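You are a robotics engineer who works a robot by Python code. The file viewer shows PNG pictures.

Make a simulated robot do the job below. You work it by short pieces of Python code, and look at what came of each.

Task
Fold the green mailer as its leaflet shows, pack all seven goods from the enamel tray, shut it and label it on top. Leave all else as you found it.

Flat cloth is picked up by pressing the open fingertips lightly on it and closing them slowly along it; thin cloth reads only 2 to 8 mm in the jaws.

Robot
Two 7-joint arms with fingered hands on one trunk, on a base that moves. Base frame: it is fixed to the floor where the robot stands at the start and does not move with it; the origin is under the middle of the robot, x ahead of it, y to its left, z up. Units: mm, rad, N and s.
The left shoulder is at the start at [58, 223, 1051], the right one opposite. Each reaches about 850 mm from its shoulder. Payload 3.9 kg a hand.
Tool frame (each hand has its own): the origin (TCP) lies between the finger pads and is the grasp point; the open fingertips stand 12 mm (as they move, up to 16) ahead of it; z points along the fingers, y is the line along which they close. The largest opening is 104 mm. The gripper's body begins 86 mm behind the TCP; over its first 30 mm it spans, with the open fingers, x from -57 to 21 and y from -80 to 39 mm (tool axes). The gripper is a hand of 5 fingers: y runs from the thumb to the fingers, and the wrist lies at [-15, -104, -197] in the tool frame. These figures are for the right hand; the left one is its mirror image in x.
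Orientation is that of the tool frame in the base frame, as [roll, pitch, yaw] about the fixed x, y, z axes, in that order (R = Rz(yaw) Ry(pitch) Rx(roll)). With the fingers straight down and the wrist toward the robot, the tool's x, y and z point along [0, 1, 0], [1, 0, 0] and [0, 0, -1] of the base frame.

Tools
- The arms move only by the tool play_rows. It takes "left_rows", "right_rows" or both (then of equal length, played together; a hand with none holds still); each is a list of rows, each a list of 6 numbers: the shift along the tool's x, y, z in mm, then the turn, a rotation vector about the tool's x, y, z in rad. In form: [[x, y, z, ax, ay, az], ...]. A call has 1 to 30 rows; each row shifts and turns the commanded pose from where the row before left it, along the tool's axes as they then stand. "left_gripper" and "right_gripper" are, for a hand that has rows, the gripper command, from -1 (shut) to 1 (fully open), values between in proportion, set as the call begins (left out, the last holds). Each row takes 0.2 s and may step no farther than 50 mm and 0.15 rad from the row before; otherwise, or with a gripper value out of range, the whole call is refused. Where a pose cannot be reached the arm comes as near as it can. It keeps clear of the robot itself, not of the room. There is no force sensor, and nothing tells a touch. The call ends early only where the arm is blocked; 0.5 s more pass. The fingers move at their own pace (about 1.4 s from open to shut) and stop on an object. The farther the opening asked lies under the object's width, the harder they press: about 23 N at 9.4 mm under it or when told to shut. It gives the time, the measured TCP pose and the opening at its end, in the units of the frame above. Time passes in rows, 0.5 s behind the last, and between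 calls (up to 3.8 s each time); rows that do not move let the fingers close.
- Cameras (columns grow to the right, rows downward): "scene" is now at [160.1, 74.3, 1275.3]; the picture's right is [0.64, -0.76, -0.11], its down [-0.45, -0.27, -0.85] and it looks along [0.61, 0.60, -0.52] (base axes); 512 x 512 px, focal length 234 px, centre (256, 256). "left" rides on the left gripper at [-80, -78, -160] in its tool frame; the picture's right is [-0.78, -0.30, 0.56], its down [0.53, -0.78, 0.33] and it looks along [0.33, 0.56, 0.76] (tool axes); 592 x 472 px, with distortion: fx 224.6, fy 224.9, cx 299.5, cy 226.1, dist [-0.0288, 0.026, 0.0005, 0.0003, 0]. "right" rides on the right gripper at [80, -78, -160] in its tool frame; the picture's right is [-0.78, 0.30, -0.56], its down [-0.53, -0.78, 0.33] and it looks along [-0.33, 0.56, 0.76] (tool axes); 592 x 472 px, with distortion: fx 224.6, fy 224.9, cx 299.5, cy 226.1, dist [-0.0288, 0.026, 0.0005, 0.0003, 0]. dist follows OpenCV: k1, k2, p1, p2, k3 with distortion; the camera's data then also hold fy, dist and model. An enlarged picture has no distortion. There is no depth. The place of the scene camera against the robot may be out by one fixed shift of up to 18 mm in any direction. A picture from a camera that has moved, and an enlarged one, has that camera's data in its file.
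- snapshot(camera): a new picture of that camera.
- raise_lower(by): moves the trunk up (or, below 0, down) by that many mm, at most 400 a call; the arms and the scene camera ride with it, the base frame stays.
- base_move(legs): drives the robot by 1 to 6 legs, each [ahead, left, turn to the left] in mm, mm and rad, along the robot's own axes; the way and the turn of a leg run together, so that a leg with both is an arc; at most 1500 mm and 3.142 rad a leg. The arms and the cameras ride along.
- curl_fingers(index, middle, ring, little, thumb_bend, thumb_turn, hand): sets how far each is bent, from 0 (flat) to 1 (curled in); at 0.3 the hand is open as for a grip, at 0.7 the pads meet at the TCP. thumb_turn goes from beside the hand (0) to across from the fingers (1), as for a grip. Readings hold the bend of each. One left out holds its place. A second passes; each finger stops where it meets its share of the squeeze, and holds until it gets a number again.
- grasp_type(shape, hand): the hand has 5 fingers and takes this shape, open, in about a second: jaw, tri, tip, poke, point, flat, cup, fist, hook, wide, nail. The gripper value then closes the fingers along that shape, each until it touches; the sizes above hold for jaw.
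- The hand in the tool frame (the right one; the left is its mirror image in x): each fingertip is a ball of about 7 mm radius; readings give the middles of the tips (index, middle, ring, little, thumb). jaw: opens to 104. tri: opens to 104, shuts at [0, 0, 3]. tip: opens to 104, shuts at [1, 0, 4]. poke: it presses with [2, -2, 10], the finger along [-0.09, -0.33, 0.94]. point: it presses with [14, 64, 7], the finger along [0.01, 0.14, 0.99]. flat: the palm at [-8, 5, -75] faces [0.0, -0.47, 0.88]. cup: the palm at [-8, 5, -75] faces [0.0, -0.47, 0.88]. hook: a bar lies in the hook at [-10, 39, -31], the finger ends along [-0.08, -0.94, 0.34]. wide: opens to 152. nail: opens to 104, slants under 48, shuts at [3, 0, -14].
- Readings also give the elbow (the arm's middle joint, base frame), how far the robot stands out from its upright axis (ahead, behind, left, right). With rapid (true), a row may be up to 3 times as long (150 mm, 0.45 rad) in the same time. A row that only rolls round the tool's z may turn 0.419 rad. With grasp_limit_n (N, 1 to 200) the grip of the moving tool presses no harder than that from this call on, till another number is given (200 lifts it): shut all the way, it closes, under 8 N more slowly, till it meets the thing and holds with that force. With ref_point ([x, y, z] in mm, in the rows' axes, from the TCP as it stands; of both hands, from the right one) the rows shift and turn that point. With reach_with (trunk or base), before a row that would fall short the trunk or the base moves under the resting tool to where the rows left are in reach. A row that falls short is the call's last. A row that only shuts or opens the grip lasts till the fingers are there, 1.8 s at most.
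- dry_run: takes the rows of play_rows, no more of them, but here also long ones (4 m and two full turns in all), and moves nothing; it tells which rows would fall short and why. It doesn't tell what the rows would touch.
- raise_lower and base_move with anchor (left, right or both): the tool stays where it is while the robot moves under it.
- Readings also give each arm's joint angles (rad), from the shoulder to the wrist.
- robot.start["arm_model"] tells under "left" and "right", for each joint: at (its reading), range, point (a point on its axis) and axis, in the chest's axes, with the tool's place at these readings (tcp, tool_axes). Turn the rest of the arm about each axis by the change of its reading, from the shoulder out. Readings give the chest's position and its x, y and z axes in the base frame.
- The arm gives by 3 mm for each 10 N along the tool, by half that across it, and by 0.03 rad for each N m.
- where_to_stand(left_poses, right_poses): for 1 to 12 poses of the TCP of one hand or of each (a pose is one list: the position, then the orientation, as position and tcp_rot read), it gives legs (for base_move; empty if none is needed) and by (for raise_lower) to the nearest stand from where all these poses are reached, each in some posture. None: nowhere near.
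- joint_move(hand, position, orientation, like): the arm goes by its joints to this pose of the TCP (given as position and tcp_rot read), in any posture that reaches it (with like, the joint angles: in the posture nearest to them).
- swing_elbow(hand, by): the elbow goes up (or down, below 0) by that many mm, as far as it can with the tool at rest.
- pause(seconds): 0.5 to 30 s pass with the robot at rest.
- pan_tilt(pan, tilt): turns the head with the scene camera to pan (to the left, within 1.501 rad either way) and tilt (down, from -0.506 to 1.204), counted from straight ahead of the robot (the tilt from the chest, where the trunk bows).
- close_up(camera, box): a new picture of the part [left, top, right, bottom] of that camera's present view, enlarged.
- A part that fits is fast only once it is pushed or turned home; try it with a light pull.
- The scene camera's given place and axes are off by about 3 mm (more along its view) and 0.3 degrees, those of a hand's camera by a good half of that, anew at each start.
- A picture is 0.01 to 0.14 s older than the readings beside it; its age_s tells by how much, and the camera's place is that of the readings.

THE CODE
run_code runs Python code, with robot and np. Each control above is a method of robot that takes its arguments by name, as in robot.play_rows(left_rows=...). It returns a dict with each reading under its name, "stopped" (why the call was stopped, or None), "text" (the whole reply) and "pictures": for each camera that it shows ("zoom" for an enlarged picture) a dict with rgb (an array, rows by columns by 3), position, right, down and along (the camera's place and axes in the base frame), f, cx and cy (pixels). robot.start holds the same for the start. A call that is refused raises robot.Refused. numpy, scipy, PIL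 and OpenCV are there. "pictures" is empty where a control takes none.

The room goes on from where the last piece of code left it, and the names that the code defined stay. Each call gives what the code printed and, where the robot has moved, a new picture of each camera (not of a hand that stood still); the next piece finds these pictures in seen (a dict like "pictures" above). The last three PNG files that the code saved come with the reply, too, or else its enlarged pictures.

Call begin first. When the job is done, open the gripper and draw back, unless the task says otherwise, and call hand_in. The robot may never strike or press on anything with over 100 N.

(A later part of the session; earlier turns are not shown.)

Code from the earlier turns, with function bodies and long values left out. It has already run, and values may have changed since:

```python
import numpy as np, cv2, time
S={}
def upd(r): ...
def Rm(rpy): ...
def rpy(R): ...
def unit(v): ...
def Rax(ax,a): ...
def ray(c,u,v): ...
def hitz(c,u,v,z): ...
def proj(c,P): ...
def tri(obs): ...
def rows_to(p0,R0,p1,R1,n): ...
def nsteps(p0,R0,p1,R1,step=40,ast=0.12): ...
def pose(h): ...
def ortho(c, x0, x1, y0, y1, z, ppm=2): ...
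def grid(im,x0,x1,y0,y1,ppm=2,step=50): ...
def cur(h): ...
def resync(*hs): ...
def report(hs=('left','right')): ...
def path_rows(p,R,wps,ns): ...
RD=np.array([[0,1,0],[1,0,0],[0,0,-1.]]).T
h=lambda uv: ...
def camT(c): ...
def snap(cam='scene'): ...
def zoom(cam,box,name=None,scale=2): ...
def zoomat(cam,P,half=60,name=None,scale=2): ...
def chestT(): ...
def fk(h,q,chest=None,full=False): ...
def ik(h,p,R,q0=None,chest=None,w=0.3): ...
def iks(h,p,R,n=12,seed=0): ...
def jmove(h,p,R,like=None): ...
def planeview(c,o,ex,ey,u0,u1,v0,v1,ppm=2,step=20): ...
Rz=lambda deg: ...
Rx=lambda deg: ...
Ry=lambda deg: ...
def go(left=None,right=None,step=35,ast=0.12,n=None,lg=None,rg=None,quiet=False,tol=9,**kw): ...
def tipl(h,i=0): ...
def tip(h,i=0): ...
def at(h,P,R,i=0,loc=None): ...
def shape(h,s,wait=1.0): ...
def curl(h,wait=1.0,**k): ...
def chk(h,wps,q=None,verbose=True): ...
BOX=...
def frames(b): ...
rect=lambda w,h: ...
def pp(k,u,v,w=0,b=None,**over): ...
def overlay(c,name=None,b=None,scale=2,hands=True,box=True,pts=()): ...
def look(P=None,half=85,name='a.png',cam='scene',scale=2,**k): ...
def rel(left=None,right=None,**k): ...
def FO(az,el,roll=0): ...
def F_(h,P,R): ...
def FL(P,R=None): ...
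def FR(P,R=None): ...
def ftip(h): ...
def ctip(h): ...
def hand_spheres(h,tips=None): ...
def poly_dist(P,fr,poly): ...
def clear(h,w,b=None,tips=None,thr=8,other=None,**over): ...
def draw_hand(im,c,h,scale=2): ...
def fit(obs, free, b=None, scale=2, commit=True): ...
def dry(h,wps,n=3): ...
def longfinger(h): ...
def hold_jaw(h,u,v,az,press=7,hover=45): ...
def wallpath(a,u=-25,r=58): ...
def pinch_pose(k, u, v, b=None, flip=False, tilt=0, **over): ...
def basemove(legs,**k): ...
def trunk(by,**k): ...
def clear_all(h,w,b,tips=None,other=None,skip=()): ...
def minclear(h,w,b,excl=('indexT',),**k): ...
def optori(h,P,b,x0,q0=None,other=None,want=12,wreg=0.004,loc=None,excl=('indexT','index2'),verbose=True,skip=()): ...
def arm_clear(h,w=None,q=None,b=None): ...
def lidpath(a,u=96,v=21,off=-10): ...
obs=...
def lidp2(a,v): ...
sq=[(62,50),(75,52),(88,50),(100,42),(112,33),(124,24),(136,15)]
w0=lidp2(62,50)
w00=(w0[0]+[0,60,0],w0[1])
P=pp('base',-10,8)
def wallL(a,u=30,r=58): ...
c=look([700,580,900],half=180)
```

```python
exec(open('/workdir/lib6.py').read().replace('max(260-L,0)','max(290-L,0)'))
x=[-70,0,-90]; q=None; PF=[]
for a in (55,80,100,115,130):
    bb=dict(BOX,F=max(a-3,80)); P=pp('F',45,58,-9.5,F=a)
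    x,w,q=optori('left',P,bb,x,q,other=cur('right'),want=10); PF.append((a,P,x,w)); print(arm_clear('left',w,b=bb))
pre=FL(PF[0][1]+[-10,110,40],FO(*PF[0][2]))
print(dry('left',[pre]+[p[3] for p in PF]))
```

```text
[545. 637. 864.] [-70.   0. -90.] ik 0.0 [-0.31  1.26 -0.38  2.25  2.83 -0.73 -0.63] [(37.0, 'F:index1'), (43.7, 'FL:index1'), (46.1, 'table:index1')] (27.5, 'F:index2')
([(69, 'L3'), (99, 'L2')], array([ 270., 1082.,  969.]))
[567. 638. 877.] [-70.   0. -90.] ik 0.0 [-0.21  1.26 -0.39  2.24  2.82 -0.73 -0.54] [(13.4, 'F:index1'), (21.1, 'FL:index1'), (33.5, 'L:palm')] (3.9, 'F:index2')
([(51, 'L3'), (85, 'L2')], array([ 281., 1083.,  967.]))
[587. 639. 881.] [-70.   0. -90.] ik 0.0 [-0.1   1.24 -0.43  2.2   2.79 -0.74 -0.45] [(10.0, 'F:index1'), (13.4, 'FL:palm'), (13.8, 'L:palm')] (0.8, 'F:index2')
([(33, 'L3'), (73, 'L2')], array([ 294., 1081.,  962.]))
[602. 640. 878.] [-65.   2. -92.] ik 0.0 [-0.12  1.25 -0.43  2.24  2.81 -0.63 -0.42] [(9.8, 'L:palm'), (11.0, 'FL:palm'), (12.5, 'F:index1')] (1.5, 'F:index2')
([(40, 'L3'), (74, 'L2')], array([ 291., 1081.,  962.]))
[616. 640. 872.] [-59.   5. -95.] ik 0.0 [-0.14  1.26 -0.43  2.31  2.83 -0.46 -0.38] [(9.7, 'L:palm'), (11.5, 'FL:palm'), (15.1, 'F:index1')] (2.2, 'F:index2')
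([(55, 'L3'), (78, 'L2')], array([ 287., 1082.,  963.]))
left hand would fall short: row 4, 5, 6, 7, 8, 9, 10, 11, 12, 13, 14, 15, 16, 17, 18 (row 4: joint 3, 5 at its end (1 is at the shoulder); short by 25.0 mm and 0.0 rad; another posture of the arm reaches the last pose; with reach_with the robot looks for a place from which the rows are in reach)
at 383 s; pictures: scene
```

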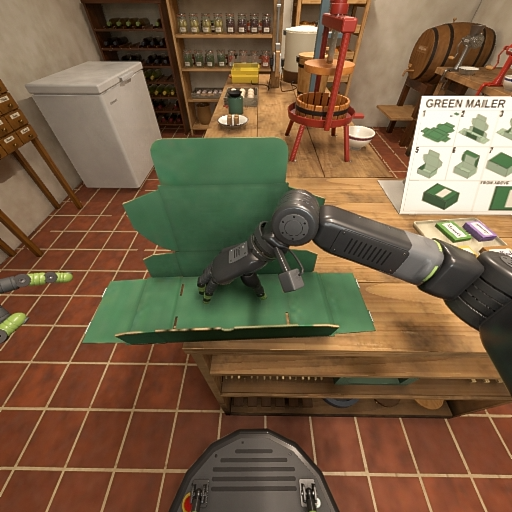

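```python
rel(right=[0,0,28],step=8)
trunk(125,anchor='both')
upd(robot.pan_tilt(pan=0,tilt=0.85))
print(S['left_joint angles'],S['right_joint angles'])
hold_jaw('right',-10,8,90,press=4,hover=22)
x=[-52,10,-80]; q=None; PF=[]
for a in (55,80,100,115,130):
    bb=dict(BOX,F=max(a-3,80)); P=pp('F',40,58,-9.5,F=a)
    x,w,q=optori('left',P,bb,x,q,other=cur('right'),want=12); PF.append((a,P,x,w)); print(arm_clear('left',w,b=bb))
pre=FL(PF[0][1]+[-10,110,50],FO(*PF[0][2]))
print(dry('left',[pre]+[p[3] for p in PF]))
```

```text
right: p=[674.3 588.5 854.7] w=101.3 err=[ 0.7  0.7 -1.6] aerr=[-0.002 -0.     0.002]
None [ 227.169  552.64  1203.4  ] [-319.0, 72.0]
left: p=[509.7 830.4 967.5] w=51.1
right: p=[674.5 588.2 854.7] w=101.3
[1.047, 1.854, -1.517, 2.231, 2.548, -0.579, -0.614] [1.124, 0.4, -1.388, 1.557, 1.489, -0.997, -0.6]
right: p=[673.9 587.5 854.5] w=101.3 err=[ 0.4 -0.3  0.2] aerr=[-0.001 -0.002  0.002]
right: p=[673.9 588.4 833.1] w=101.2 err=[0.3 0.5 4.8] aerr=[ 0.016 -0.004 -0.001]
[545. 632. 864.] [-52.  10. -80.] ik 0.0 [-0.31  1.05 -0.7   2.09  2.83 -0.34 -0.98] [(47.2, 'F:index1'), (59.1, 'table:index1'), (60.7, 'FL:index1')] (29.7, 'F:index2')
([(138, 'FL'), (147, 'L3')], array([ 222., 1051., 1035.]))
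[567. 633. 877.] [-52.  10. -80.] ik 0.0 [-0.21  1.08 -0.74  2.11  2.83 -0.31 -0.91] [(23.5, 'F:index1'), (40.7, 'FL:index1'), (58.9, 'table:ring1')] (6.1, 'F:index2')
([(119, 'FL'), (132, 'L3')], array([ 240., 1055., 1039.]))
[587. 634. 881.] [-52.  10. -80.] ik 0.0 [-0.11  1.08 -0.78  2.08  2.82 -0.31 -0.85] [(22.5, 'F:index1'), (40.4, 'FL:index1'), (42.8, 'table:little1')] (3.7, 'F:index2')
([(116, 'L3'), (117, 'FL')], array([ 256., 1056., 1038.]))
[602. 635. 878.] [-52.  10. -80.] ik 0.0 [-0.04  1.07 -0.82  2.04  2.81 -0.32 -0.81] [(22.4, 'F:index1'), (28.9, 'table:little1'), (30.6, 'L:little1')] (3.8, 'F:index2')
([(101, 'L3'), (110, 'L')], array([ 268., 1054., 1035.]))
[616. 635. 872.] [-52.  10. -80.] ik 0.0 [ 0.01  1.05 -0.85  2.    2.8  -0.34 -0.78] [(15.0, 'table:little1'), (15.4, 'L:little1'), (16.4, 'FL:little1')] (3.7, 'F:index2')
([(86, 'L3'), (96, 'L')], array([ 278., 1050., 1029.]))
left hand would fall short: row 3, 4, 5, 6, 7, 8, 9, 10, 11, 12, 13, 14, 15, 16, 17, 18 (row 3: joint 3, 5 at its end (1 is at the shoulder); short by 44.0 mm and 0.209 rad; another posture of the arm reaches the last pose; with reach_with the robot looks for a place from which the rows are in reach)
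at 390 s; pictures: scene
```

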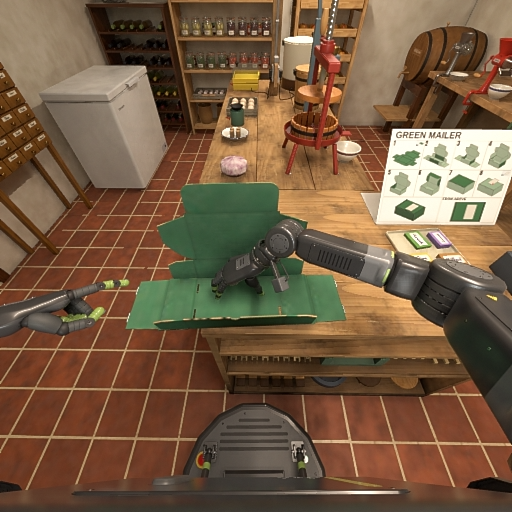

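```python
x=[-50,45,-15]; q=None; PF=[]
for a in (55,80,100,115,130):
    bb=dict(BOX,F=max(a-3,80)); P=pp('F',40,58,-9.5,F=a)
    x,w,q=optori('left',P,bb,x,q,other=cur('right'),want=12); PF.append((a,P,x,w))
pre=FL(PF[0][1]+[-5,110,80],FO(*PF[0][2]))
print(dry('left',[pre]+[p[3] for p in PF]))
```

```text
[545. 632. 864.] [-71.  65. -14.] ik 0.0 [ 1.29  0.99 -1.63  2.32  1.27 -1.26  0.35] [(11.7, 'F:little1'), (15.1, 'FL:little1'), (77.8, 'table:index1')] (11.7, 'F:little1')
[567. 633. 877.] [-69.  66. -14.] ik 0.0 [ 1.34  0.96 -1.6   2.27  1.34 -1.3   0.35] [(11.3, 'F:index1'), (19.0, 'FL:ring1'), (88.1, 'table:index1')] (0.5, 'F:index2')
[587. 634. 881.] [-69.  66. -14.] ik 0.0 [ 1.35  0.94 -1.59  2.2   1.38 -1.3   0.3 ] [(15.2, 'F:index1'), (21.9, 'FL:ring1'), (71.4, 'hand:index1')] (0.9, 'F:index2')
[602. 635. 878.] [-69.  66. -14.] ik 0.0 [ 1.35  0.92 -1.58  2.15  1.4  -1.3   0.26] [(20.2, 'F:index1'), (25.1, 'FL:ring1'), (58.4, 'hand:index1')] (3.0, 'F:index2')
[616. 635. 872.] [-69.  66. -14.] ik 0.0 [ 1.35  0.9  -1.58  2.09  1.4  -1.29  0.22] [(25.7, 'F:index1'), (29.3, 'FL:ring1'), (45.9, 'hand:index1')] (4.8, 'F:index2')
every row is in reach
at 390 s; pictures: scene
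```

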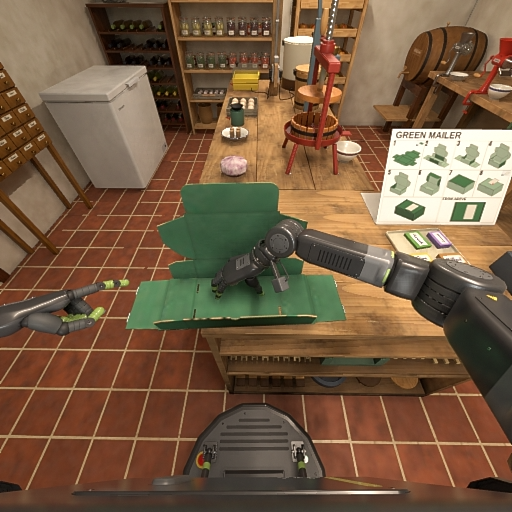

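```python
Rw=FO(-65,60,-14)
wl=lambda a: FL(pp('F',40,58,-9.5,F=a),Rw)
go(left=[pre,(wl(55)[0]+[0,0,60],Rw),wl(55)],step=20)
go(left=[wl(a) for a in (70,85,100,110,120,130)],step=6); print(tipl('left'))
c=look([650,600,880],half=110,b=dict(BOX,F=127))
go(left=[wl(a) for a in (120,105,90,75,62)],step=8)
c2=look([650,600,880],half=110,b=dict(BOX,F=89),name='b.png')
```

```text
left: p=[495.4 719.1 876.6] w=51.3 err=[-1.1  0.8  1.2] aerr=[ 0.004 -0.001 -0.003]
left: p=[566.5 719.8 885.9] w=50.2 err=[-1.  -1.6  2. ] aerr=[-0.003 -0.004 -0.015]
[-11.7  95.9 -23.6]
left: p=[501.7 717.8 883. ] w=51.1 err=[-0.2 -0.7  2.9] aerr=[ 0.004 -0.    -0.002]
at 402 s; pictures: scene, right, left, a.png, b.png
```

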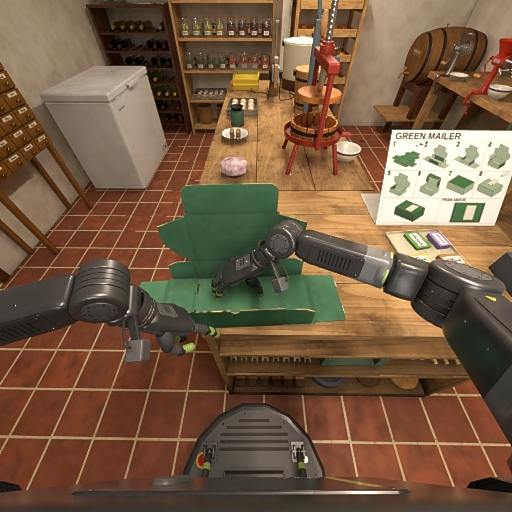

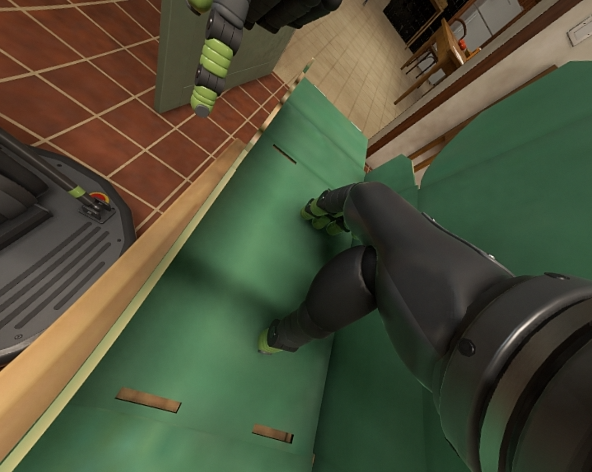

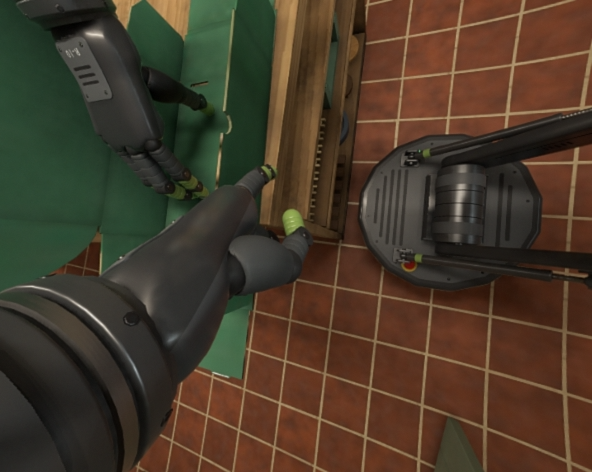

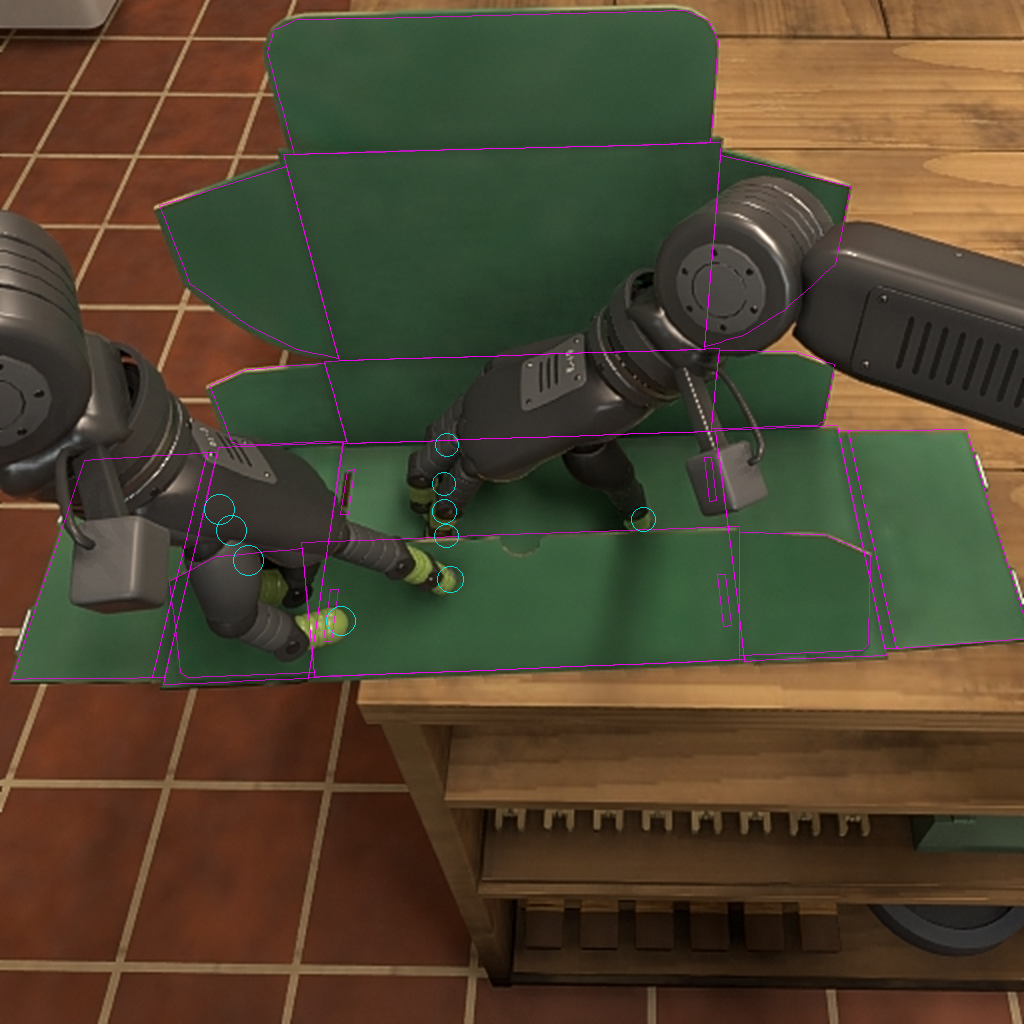

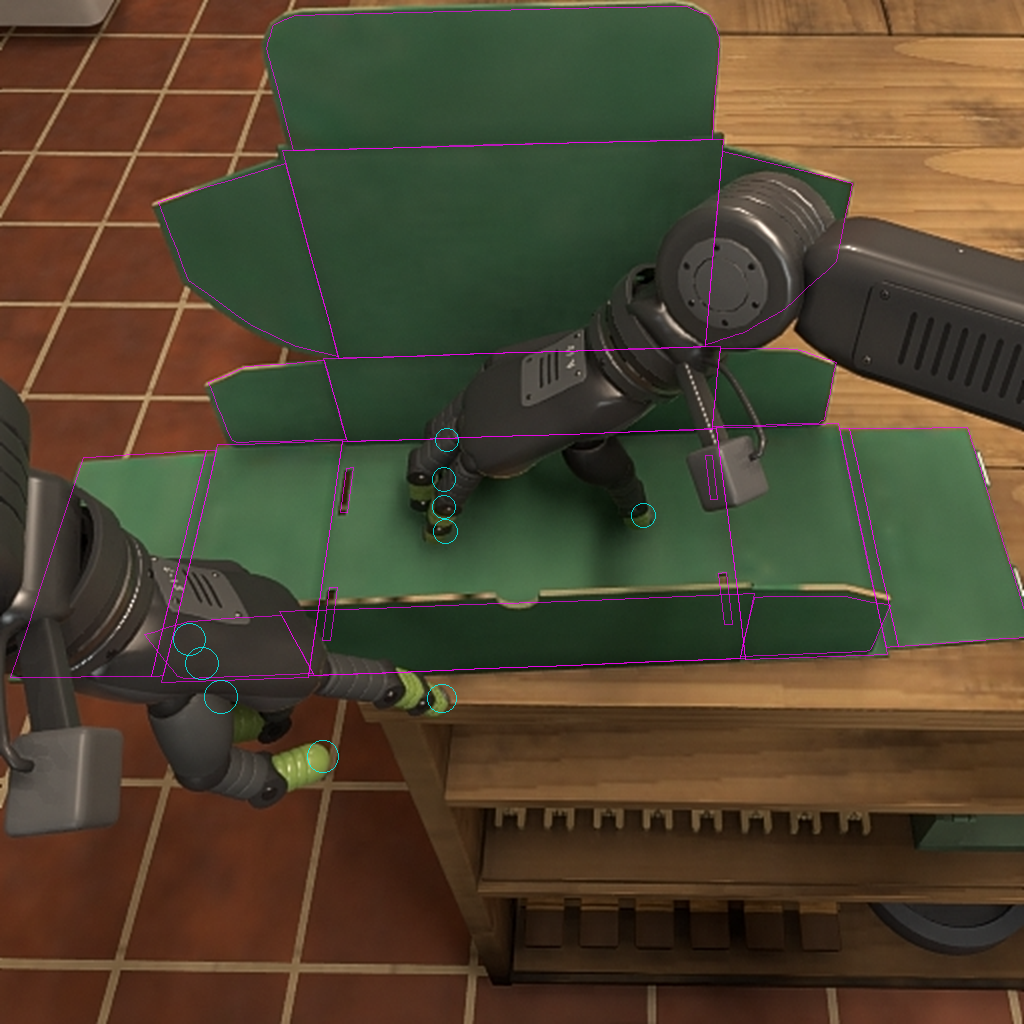

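```python
BOX['F']=91
def plan_ear(h,k,x0,angles,zs=40,r=54,want=11):
    x=list(x0); q=None; out=[]
    for a in angles:
        bb=dict(BOX); bb[k]=max(a-3,2); P=pp(k,zs,r,-9.5,**{k:a})
        x,w,q=optori(h,P,bb,x,q,other=cur('left' if h=='right' else 'right'),want=want); out.append((a,P,x,w))
    return out
EF=plan_ear('left','FL',[-55,58,-14],(-22,0,30,60,90,110,130))
print()
EB=plan_ear('left','BL',[-100,30,0],(-22,0,30,60,90,110,130),zs=45)
for p in EB: print(arm_clear('left',p[3]))
print(minclear('right',cur('right'),dict(BOX,FL=130,BL=130),skip=('base',),excl=('indexT','index2','middleT','middle2','ringT','thumbT','thumb2','ring2')))
```

```text
[552. 755. 862.] [-58.  57. -14.] ik 0.0 [ 0.83  1.5  -1.27  2.32  1.34 -0.94  0.01] [(35.1, 'FL:index1'), (70.0, 'F:index1'), (76.1, 'L:index1')] (25.4, 'FL:index2')
[572. 764. 862.] [-58.  57. -14.] ik 0.0 [ 0.84  1.47 -1.26  2.25  1.39 -0.96 -0.04] [(19.1, 'FL:index1'), (69.2, 'L:index1'), (69.4, 'F:index1')] (6.1, 'FL:index2')
[600. 762. 861.] [-58.  57. -14.] ik 0.0 [ 0.88  1.4  -1.24  2.16  1.42 -1.01 -0.07] [(20.4, 'FL:index1'), (60.7, 'L3:thumbT'), (60.7, 'L:thumbT')] (2.9, 'FL:index2')
[624. 747. 861.] [-58.  57. -14.] ik 0.0 [ 0.91  1.3  -1.23  2.1   1.41 -1.07 -0.04] [(22.8, 'FL:index1'), (55.3, 'L:thumbT'), (55.4, 'L2:thumbT')] (3.7, 'FL:index2')
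[637. 722. 861.] [-58.  57. -14.] ik 0.0 [ 0.94  1.21 -1.24  2.09  1.37 -1.11  0.03] [(20.2, 'FL:index1'), (44.8, 'F:index1'), (55.1, 'L:thumbT')] (3.3, 'FL:index2')
[638. 703. 861.] [-58.  57. -14.] ik 0.0 [ 0.94  1.16 -1.24  2.1   1.33 -1.13  0.1 ] [(15.6, 'FL:index1'), (28.4, 'F:thumbT'), (55.1, 'L:thumbT')] (2.4, 'FL:index2')
[632. 685. 861.] [-61.  55. -14.] ik 0.0 [ 0.94  1.14 -1.25  2.11  1.32 -1.11  0.07] [(10.4, 'FL:index1'), (12.4, 'F:thumbT'), (53.5, 'L:thumbT')] (1.4, 'FL:index2')

[767. 765. 865.] [-92.  35.   1.] ik 0.0 [ 1.01  0.63 -0.85  0.76  1.72 -1.52 -1.69] [(28.8, 'BL:index1'), (47.1, 'L3:thumbT'), (51.5, 'L2:thumbT')] (23.8, 'BL:index2')
[747. 772. 866.] [-92.  35.   1.] ik 0.0 [ 0.95  0.71 -0.83  0.9   1.74 -1.51 -1.64] [(16.5, 'BL:index1'), (38.2, 'L3:thumbT'), (47.4, 'L2:thumbT')] (4.5, 'BL:index2')
[719. 768. 868.] [-92.  35.   1.] ik 0.0 [ 0.86  0.8  -0.81  1.1   1.77 -1.46 -1.56] [(21.2, 'BL:index1'), (36.9, 'L3:thumbT'), (45.3, 'L2:thumbT')] (2.6, 'BL:index2')
[697. 750. 870.] [-92.  35.   1.] ik 0.0 [ 0.79  0.85 -0.8   1.27  1.78 -1.41 -1.47] [(29.6, 'BL:index1'), (38.5, 'L3:thumbT'), (40.2, 'L2:thumbT')] (5.1, 'BL:index2')
[686. 724. 870.] [-92.  35.   1.] ik 0.0 [ 0.76  0.86 -0.81  1.37  1.76 -1.36 -1.39] [(26.2, 'WL:palm'), (32.5, 'BL:index1'), (39.4, 'L:thumbT')] (6.0, 'BL:index2')
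[687. 705. 870.] [-92.  35.   0.] ik 0.0 [ 0.76  0.84 -0.82  1.4   1.74 -1.34 -1.34] [(11.3, 'WL:palm'), (30.2, 'BL:index1'), (39.2, 'L:thumbT')] (5.6, 'BL:index2')
[694. 688. 870.] [-89.  30.  -2.] ik 0.0 [ 0.71  0.81 -0.79  1.38  1.8  -1.28 -1.32] [(10.8, 'WL:palm'), (26.8, 'BL:index1'), (32.1, 'L2:thumb1')] (5.0, 'BL:index2')
([(142, 'WL'), (179, 'L3')], array([ 503.,  954., 1067.]))
([(152, 'WL'), (181, 'L3')], array([ 482.,  977., 1066.]))
([(148, 'WL'), (178, 'L3')], array([ 456., 1006., 1074.]))
([(132, 'WL'), (170, 'L3')], array([ 438., 1021., 1077.]))
([(107, 'WL'), (157, 'BL')], array([ 431., 1017., 1062.]))
([(89, 'WL'), (144, 'BL')], array([ 437., 1015., 1065.]))
([(87, 'WL'), (128, 'BL')], array([ 433., 1010., 1053.]))
[(17.8, 'lid:palm'), (19.2, 'WR:wrist'), (20.7, 'B:little2')]
at 402 s; pictures: none, as the robot has not moved
```

```python
def earw(h,k,plan,a,zs,r=54):
    A=[p[0] for p in plan]; X=np.array([p[2] for p in plan]); x=[np.interp(a,A,X[:,i]) for i in range(3)]
    return F_(h,pp(k,zs,r,-9.5,**{k:a}),FO(*x))
ef=lambda a: earw('left','FL',EF,a,40)
print(dry('left',[ef(a) for a in (-22,30,90,130)]))
go(left=ef(-22),step=20)
go(left=[ef(a) for a in (-5,10,25,40,55,70)],step=6)
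c=look([640,680,870],half=90,b=dict(BOX,FL=67))
go(left=[ef(a) for a in (85,100,115,128)],step=6)
c=look([640,680,870],half=90,b=dict(BOX,FL=125),name='b.png')
go(left=[ef(a) for a in (115,100,85,70,55)],step=8)
c=look([640,680,870],half=90,b=dict(BOX,FL=88),name='c.png')
```

```text
every row is in reach
left: p=[493.7 836.4 869.7] w=51.1 err=[0.3 1.  1.2] aerr=[ 0.     0.002 -0.002]
left: p=[570.7 819.  869.9] w=49.4 err=[-0.  -0.8  2.8] aerr=[ 0.003  0.004 -0.002]
left: p=[577.1 767.  865.9] w=50.0 err=[-0.4 -2.3  1.4] aerr=[-0.002 -0.001 -0.001]
left: p=[561.1 827.2 868.1] w=52.9 err=[-0.5 -3.5  0.8] aerr=[-0.003 -0.    -0.005]
at 418 s; pictures: scene, left, a.png, b.png, c.png
```

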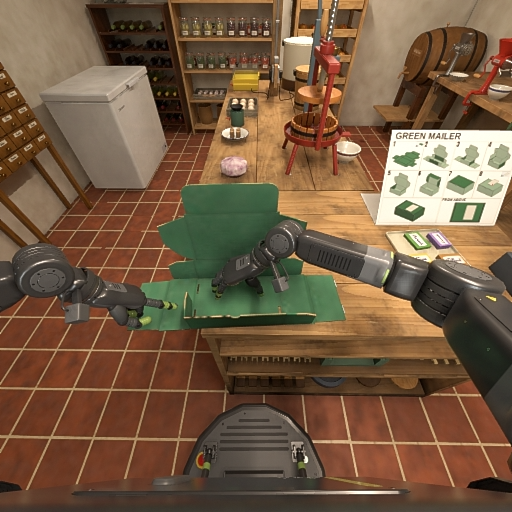

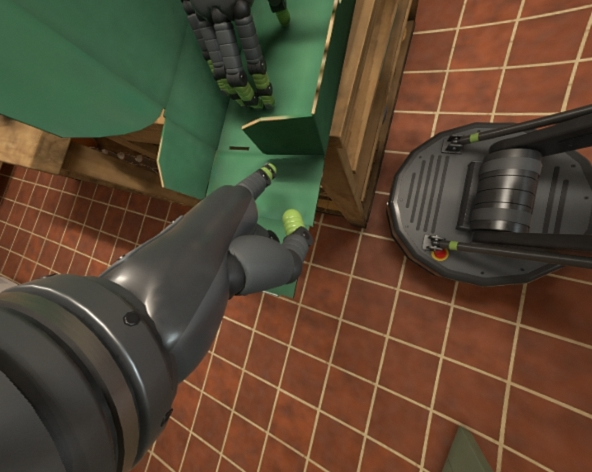

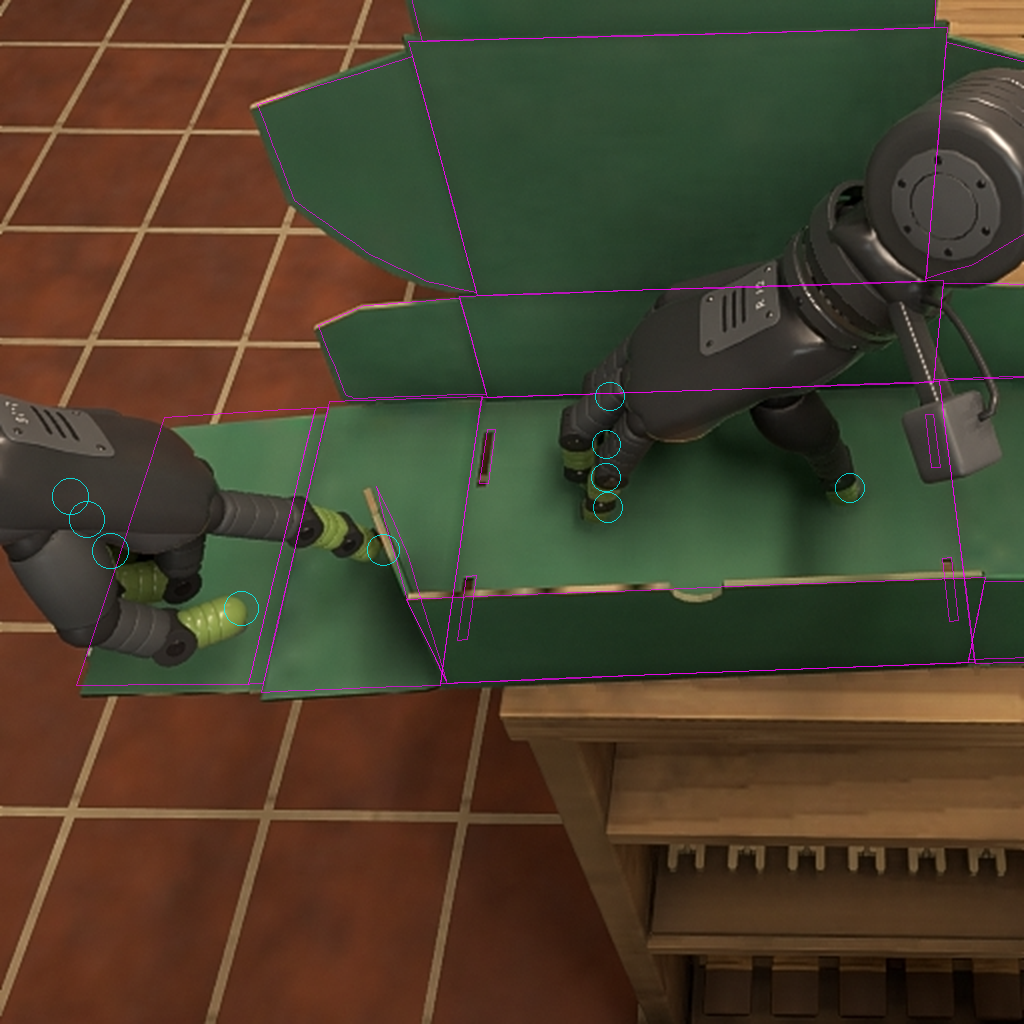

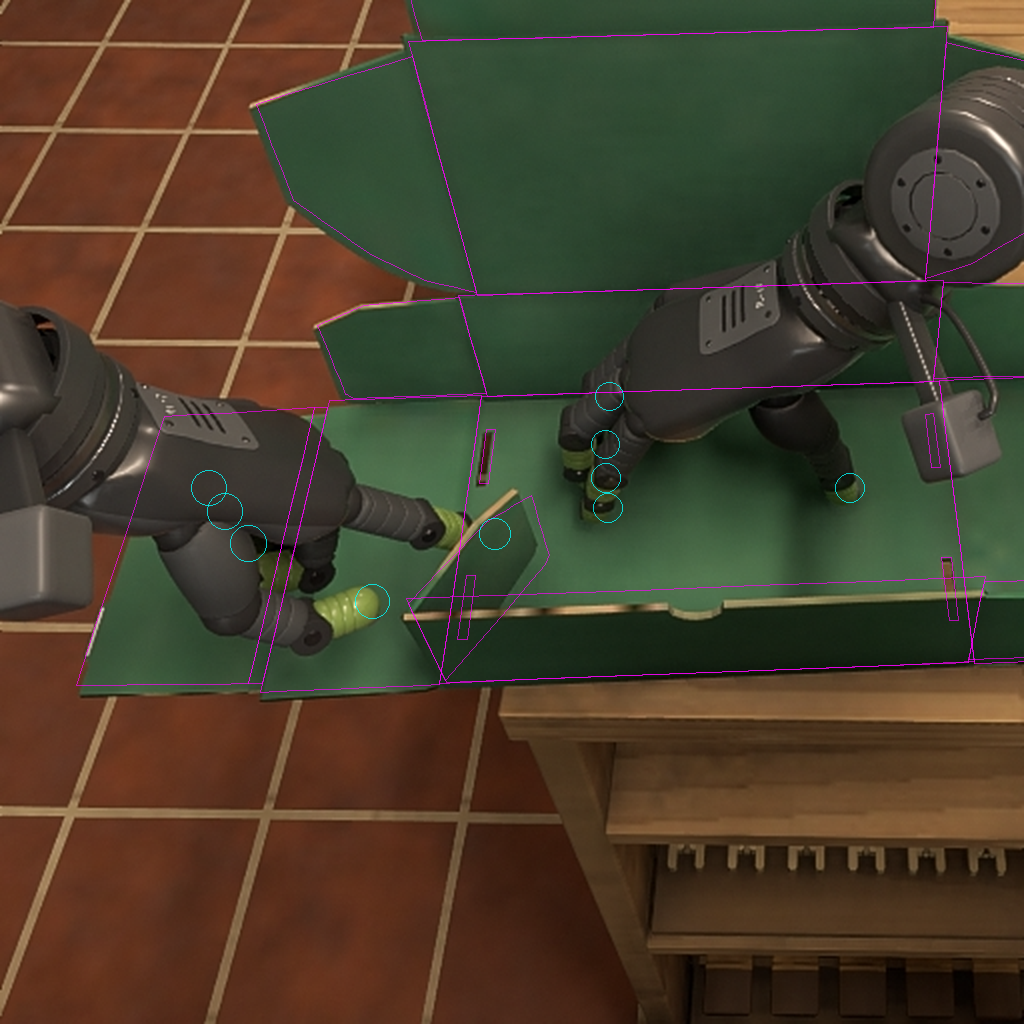

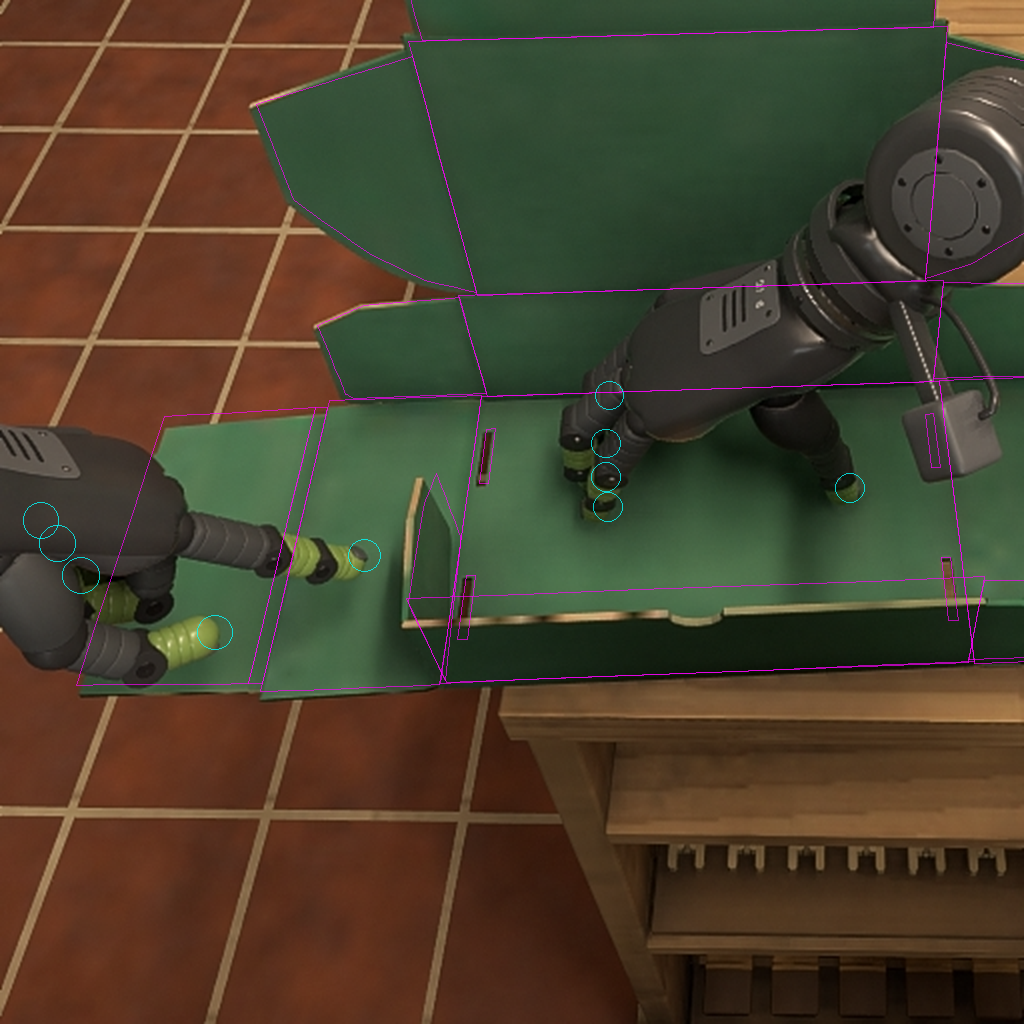

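```python
BOX['F']=84
go(left=[ef(a) for a in (70,85,100,115,127,136)],step=7)
go(left=[ef(a) for a in (120,100,85,70,55)],step=8)
BOX['FL']=88
eb=lambda a: earw('left','BL',EB,a,45)
w=eb(-22); t1=FL([620,830,900],FO(-70,45,-5)); t2=(w[0]+[5,55,5],w[1])
print(dry('left',[t1,t2,w]+[eb(a) for a in (30,90,130)]))
for x_ in (t1,t2): print(minclear('left',x_,BOX))
go(left=[t1,t2,w],step=20)
c=look([690,680,870],half=100)
```

```text
left: p=[569.1 761.3 870.9] w=52.7 err=[ 0.1 -1.3  1.4] aerr=[0.002 0.006 0.001]
left: p=[557.3 829.3 873.7] w=51.5 err=[ 0.8 -1.2  1.9] aerr=[-0.002  0.001 -0.005]
every row is in reach
[(77.6, 'L3:index2'), (85.0, 'L2:index2'), (87.7, 'L:index2')]
[(44.7, 'BL:index2'), (57.1, 'L3:thumbT'), (64.6, 'L:index2')]
left: p=[784.6 855.5 834.1] w=51.5 err=[ 1.3 -3.  -0.5] aerr=[ 0.004  0.005 -0.004]
at 431 s; pictures: scene, left, a.png
```

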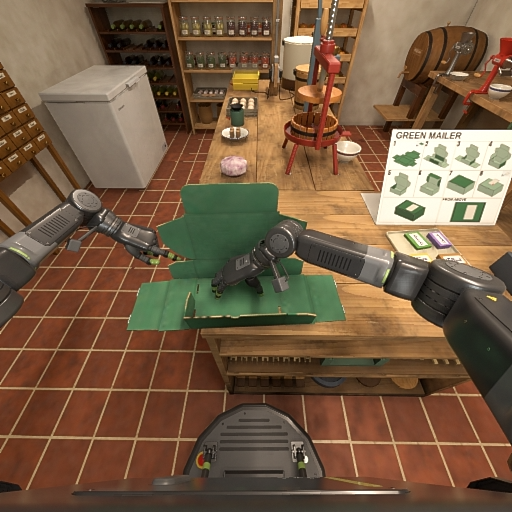

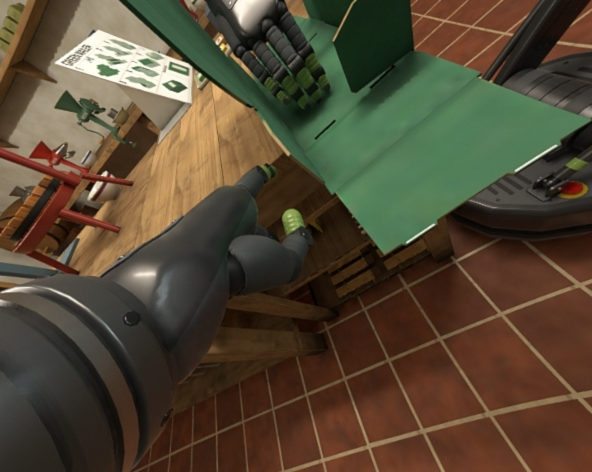

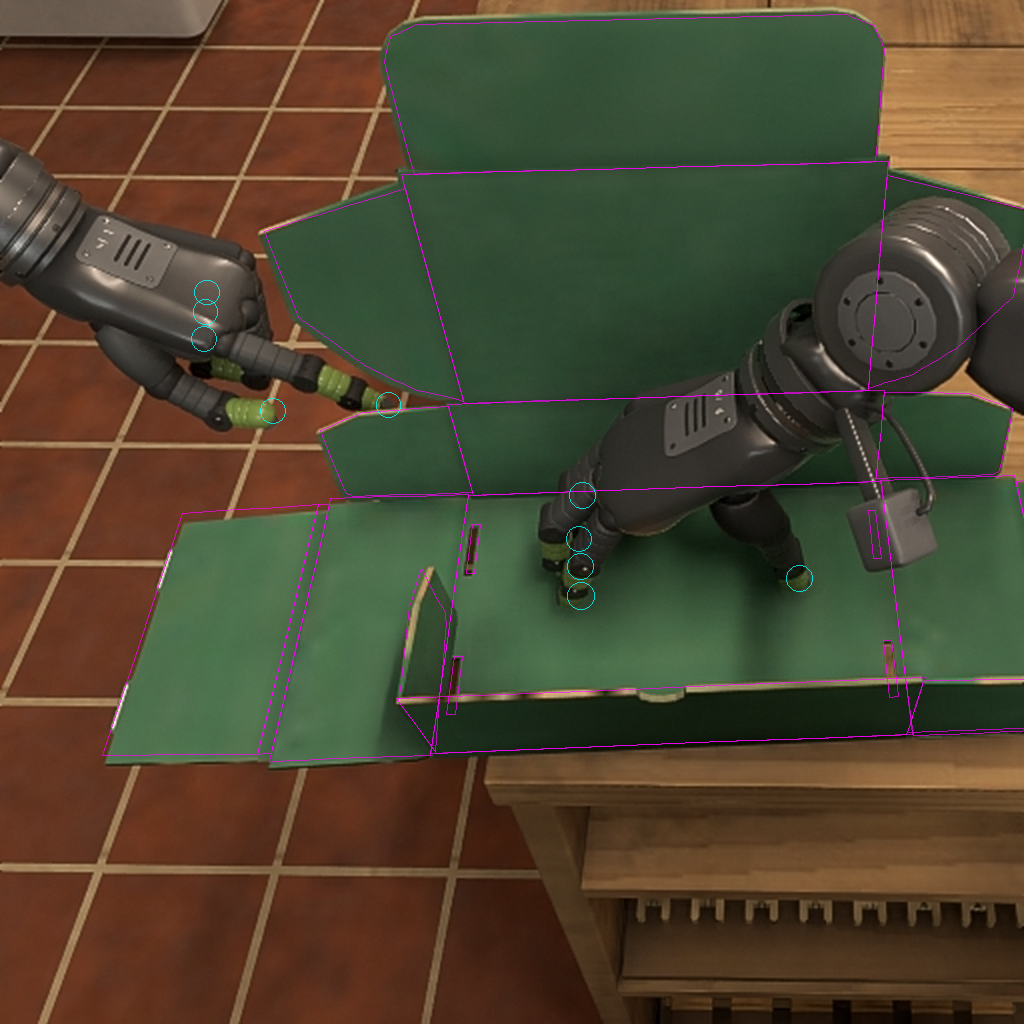

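```python
go(left=[eb(a) for a in (-5,10,25,40,55,70,85,100,115,127,135)],step=6)
c=look([690,680,870],half=100,b=dict(BOX,BL=130))
go(left=[eb(a) for a in (120,100,85,70,55)],step=8)
c=look([690,680,870],half=100,b=dict(BOX,BL=88),name='b.png')
```

```text
left: p=[704.9 773.3 832.5] w=55.1 err=[ 0.5 -1.6  2. ] aerr=[ 0.     0.004 -0.003]
left: p=[716.9 844.4 840.3] w=51.0 err=[ 0.8 -3.3  1. ] aerr=[-0.001  0.001 -0.006]
at 446 s; pictures: scene, left, a.png, b.png
```

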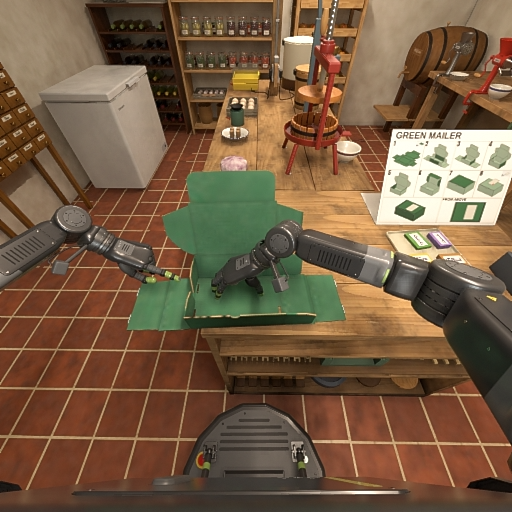

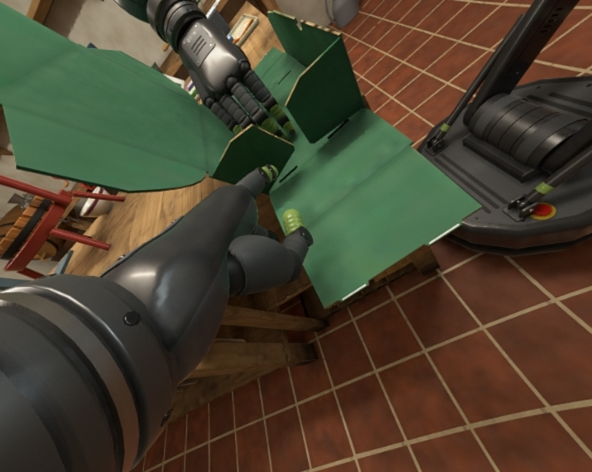

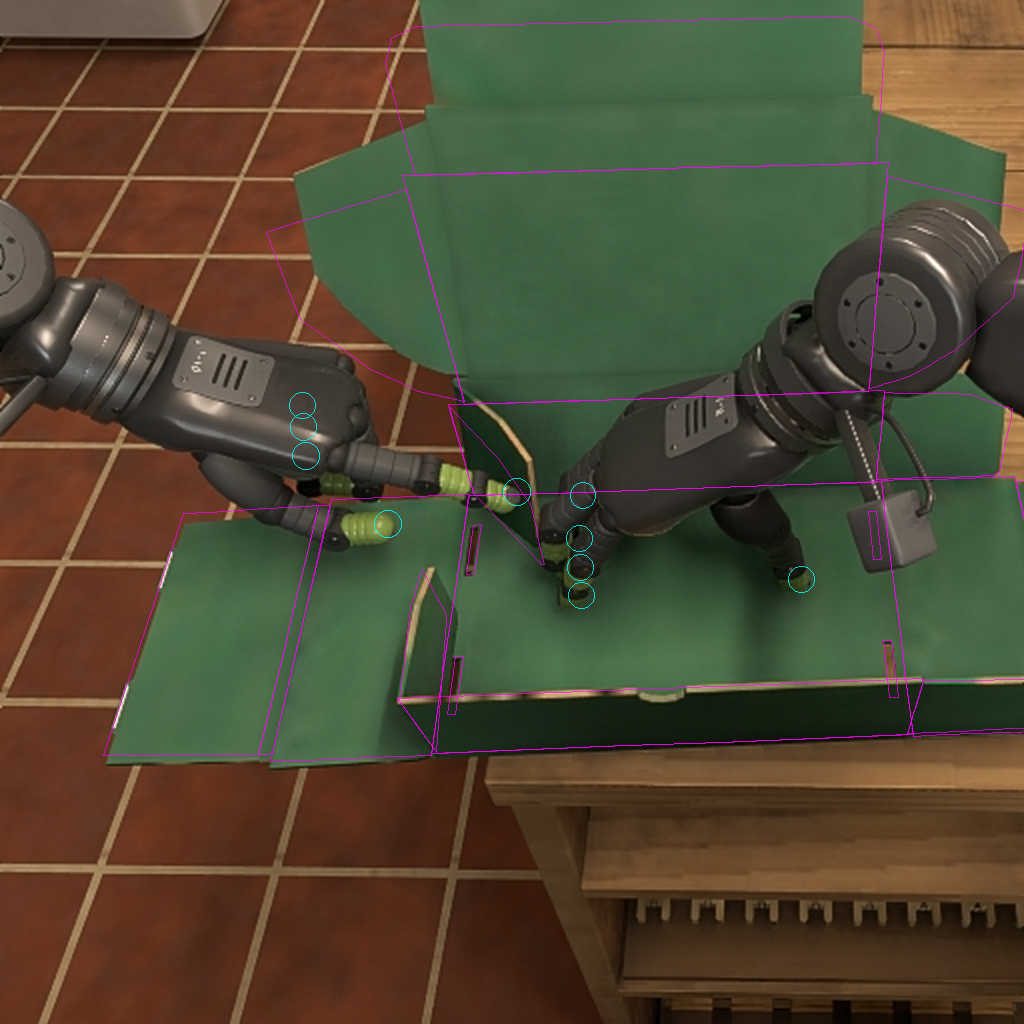

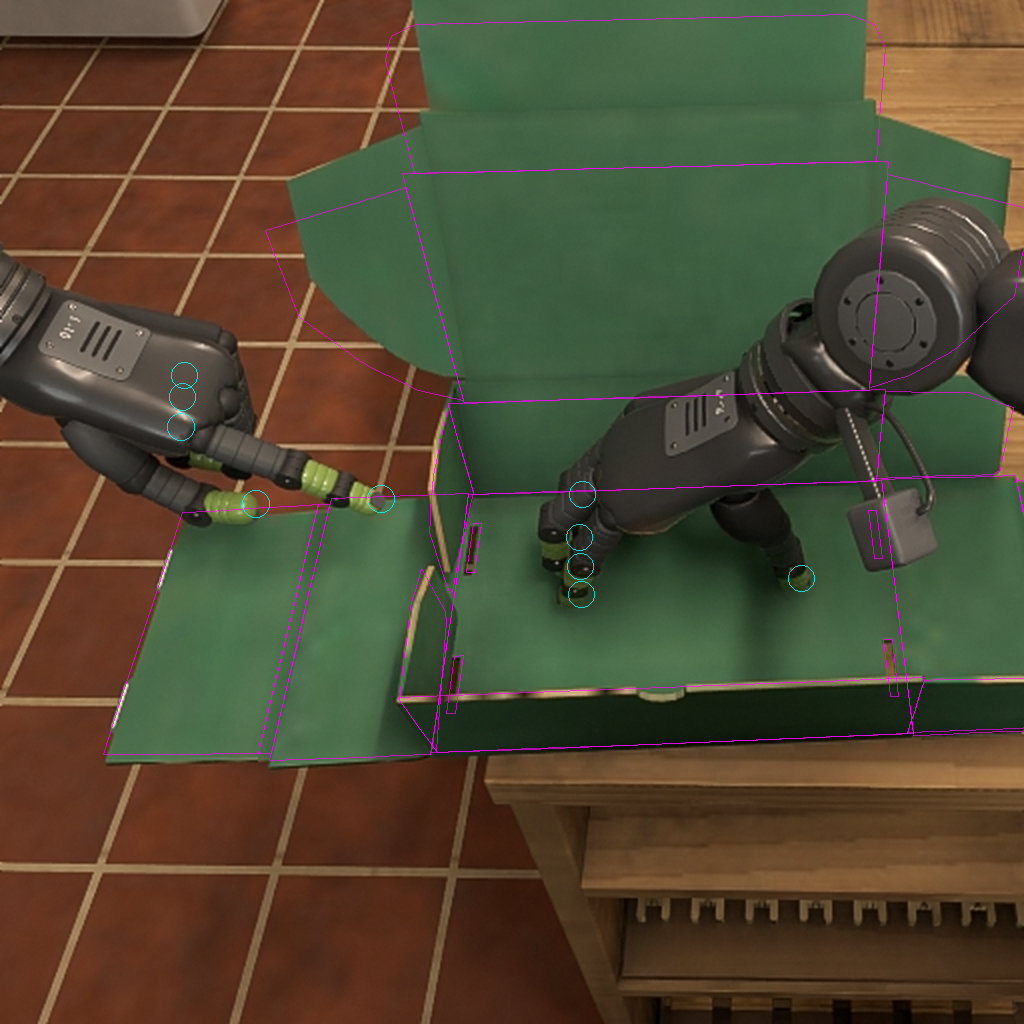

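```python
BOX.update(BL=87,FL=87,B=72)
go(left=FL([690,830,900],FO(-85,40,0)),step=20)
rel(right=[0,0,20],step=8); rel(right=[-5,0,90],step=20)
go(right=(np.array([640,330,980.]),Rz(70)@RD),left=(np.array([650,800,990.]),Rz(-85)@RD))
shape('left','jaw',0); longfinger('right')
c=look([690,600,870],half=110)
```

```text
left: p=[692.  924.7 878.9] w=51.0 err=[-1.3 -2.3  1.4] aerr=[-0.006 -0.002 -0.005]
right: p=[674.  588.5 849.7] w=95.0 err=[0.5 0.7 1.4] aerr=[-0.001  0.003  0.001]
right: p=[668.5 589.  940.1] w=95.0 err=[-0.1  1.2  1.8] aerr=[-0.001  0.003  0.001]
left: p=[651.  797.  991.9] w=51.0 err=[ 1.  -3.   1.9] aerr=[-0.001 -0.    -0.006]
right: p=[643.5 331.4 979.3] w=95.0 err=[ 3.5  1.4 -0.7] aerr=[0.001 0.001 0.002]
right [[12.0, 96.5, -25.3], [-10.3, -7.2, -57.4], [-25.3, -9.3, -62.3], [-36.5, -10.5, -67.0], [18.4, 31.4, -27.6]]
at 461 s; pictures: scene, right, left, a.png
```

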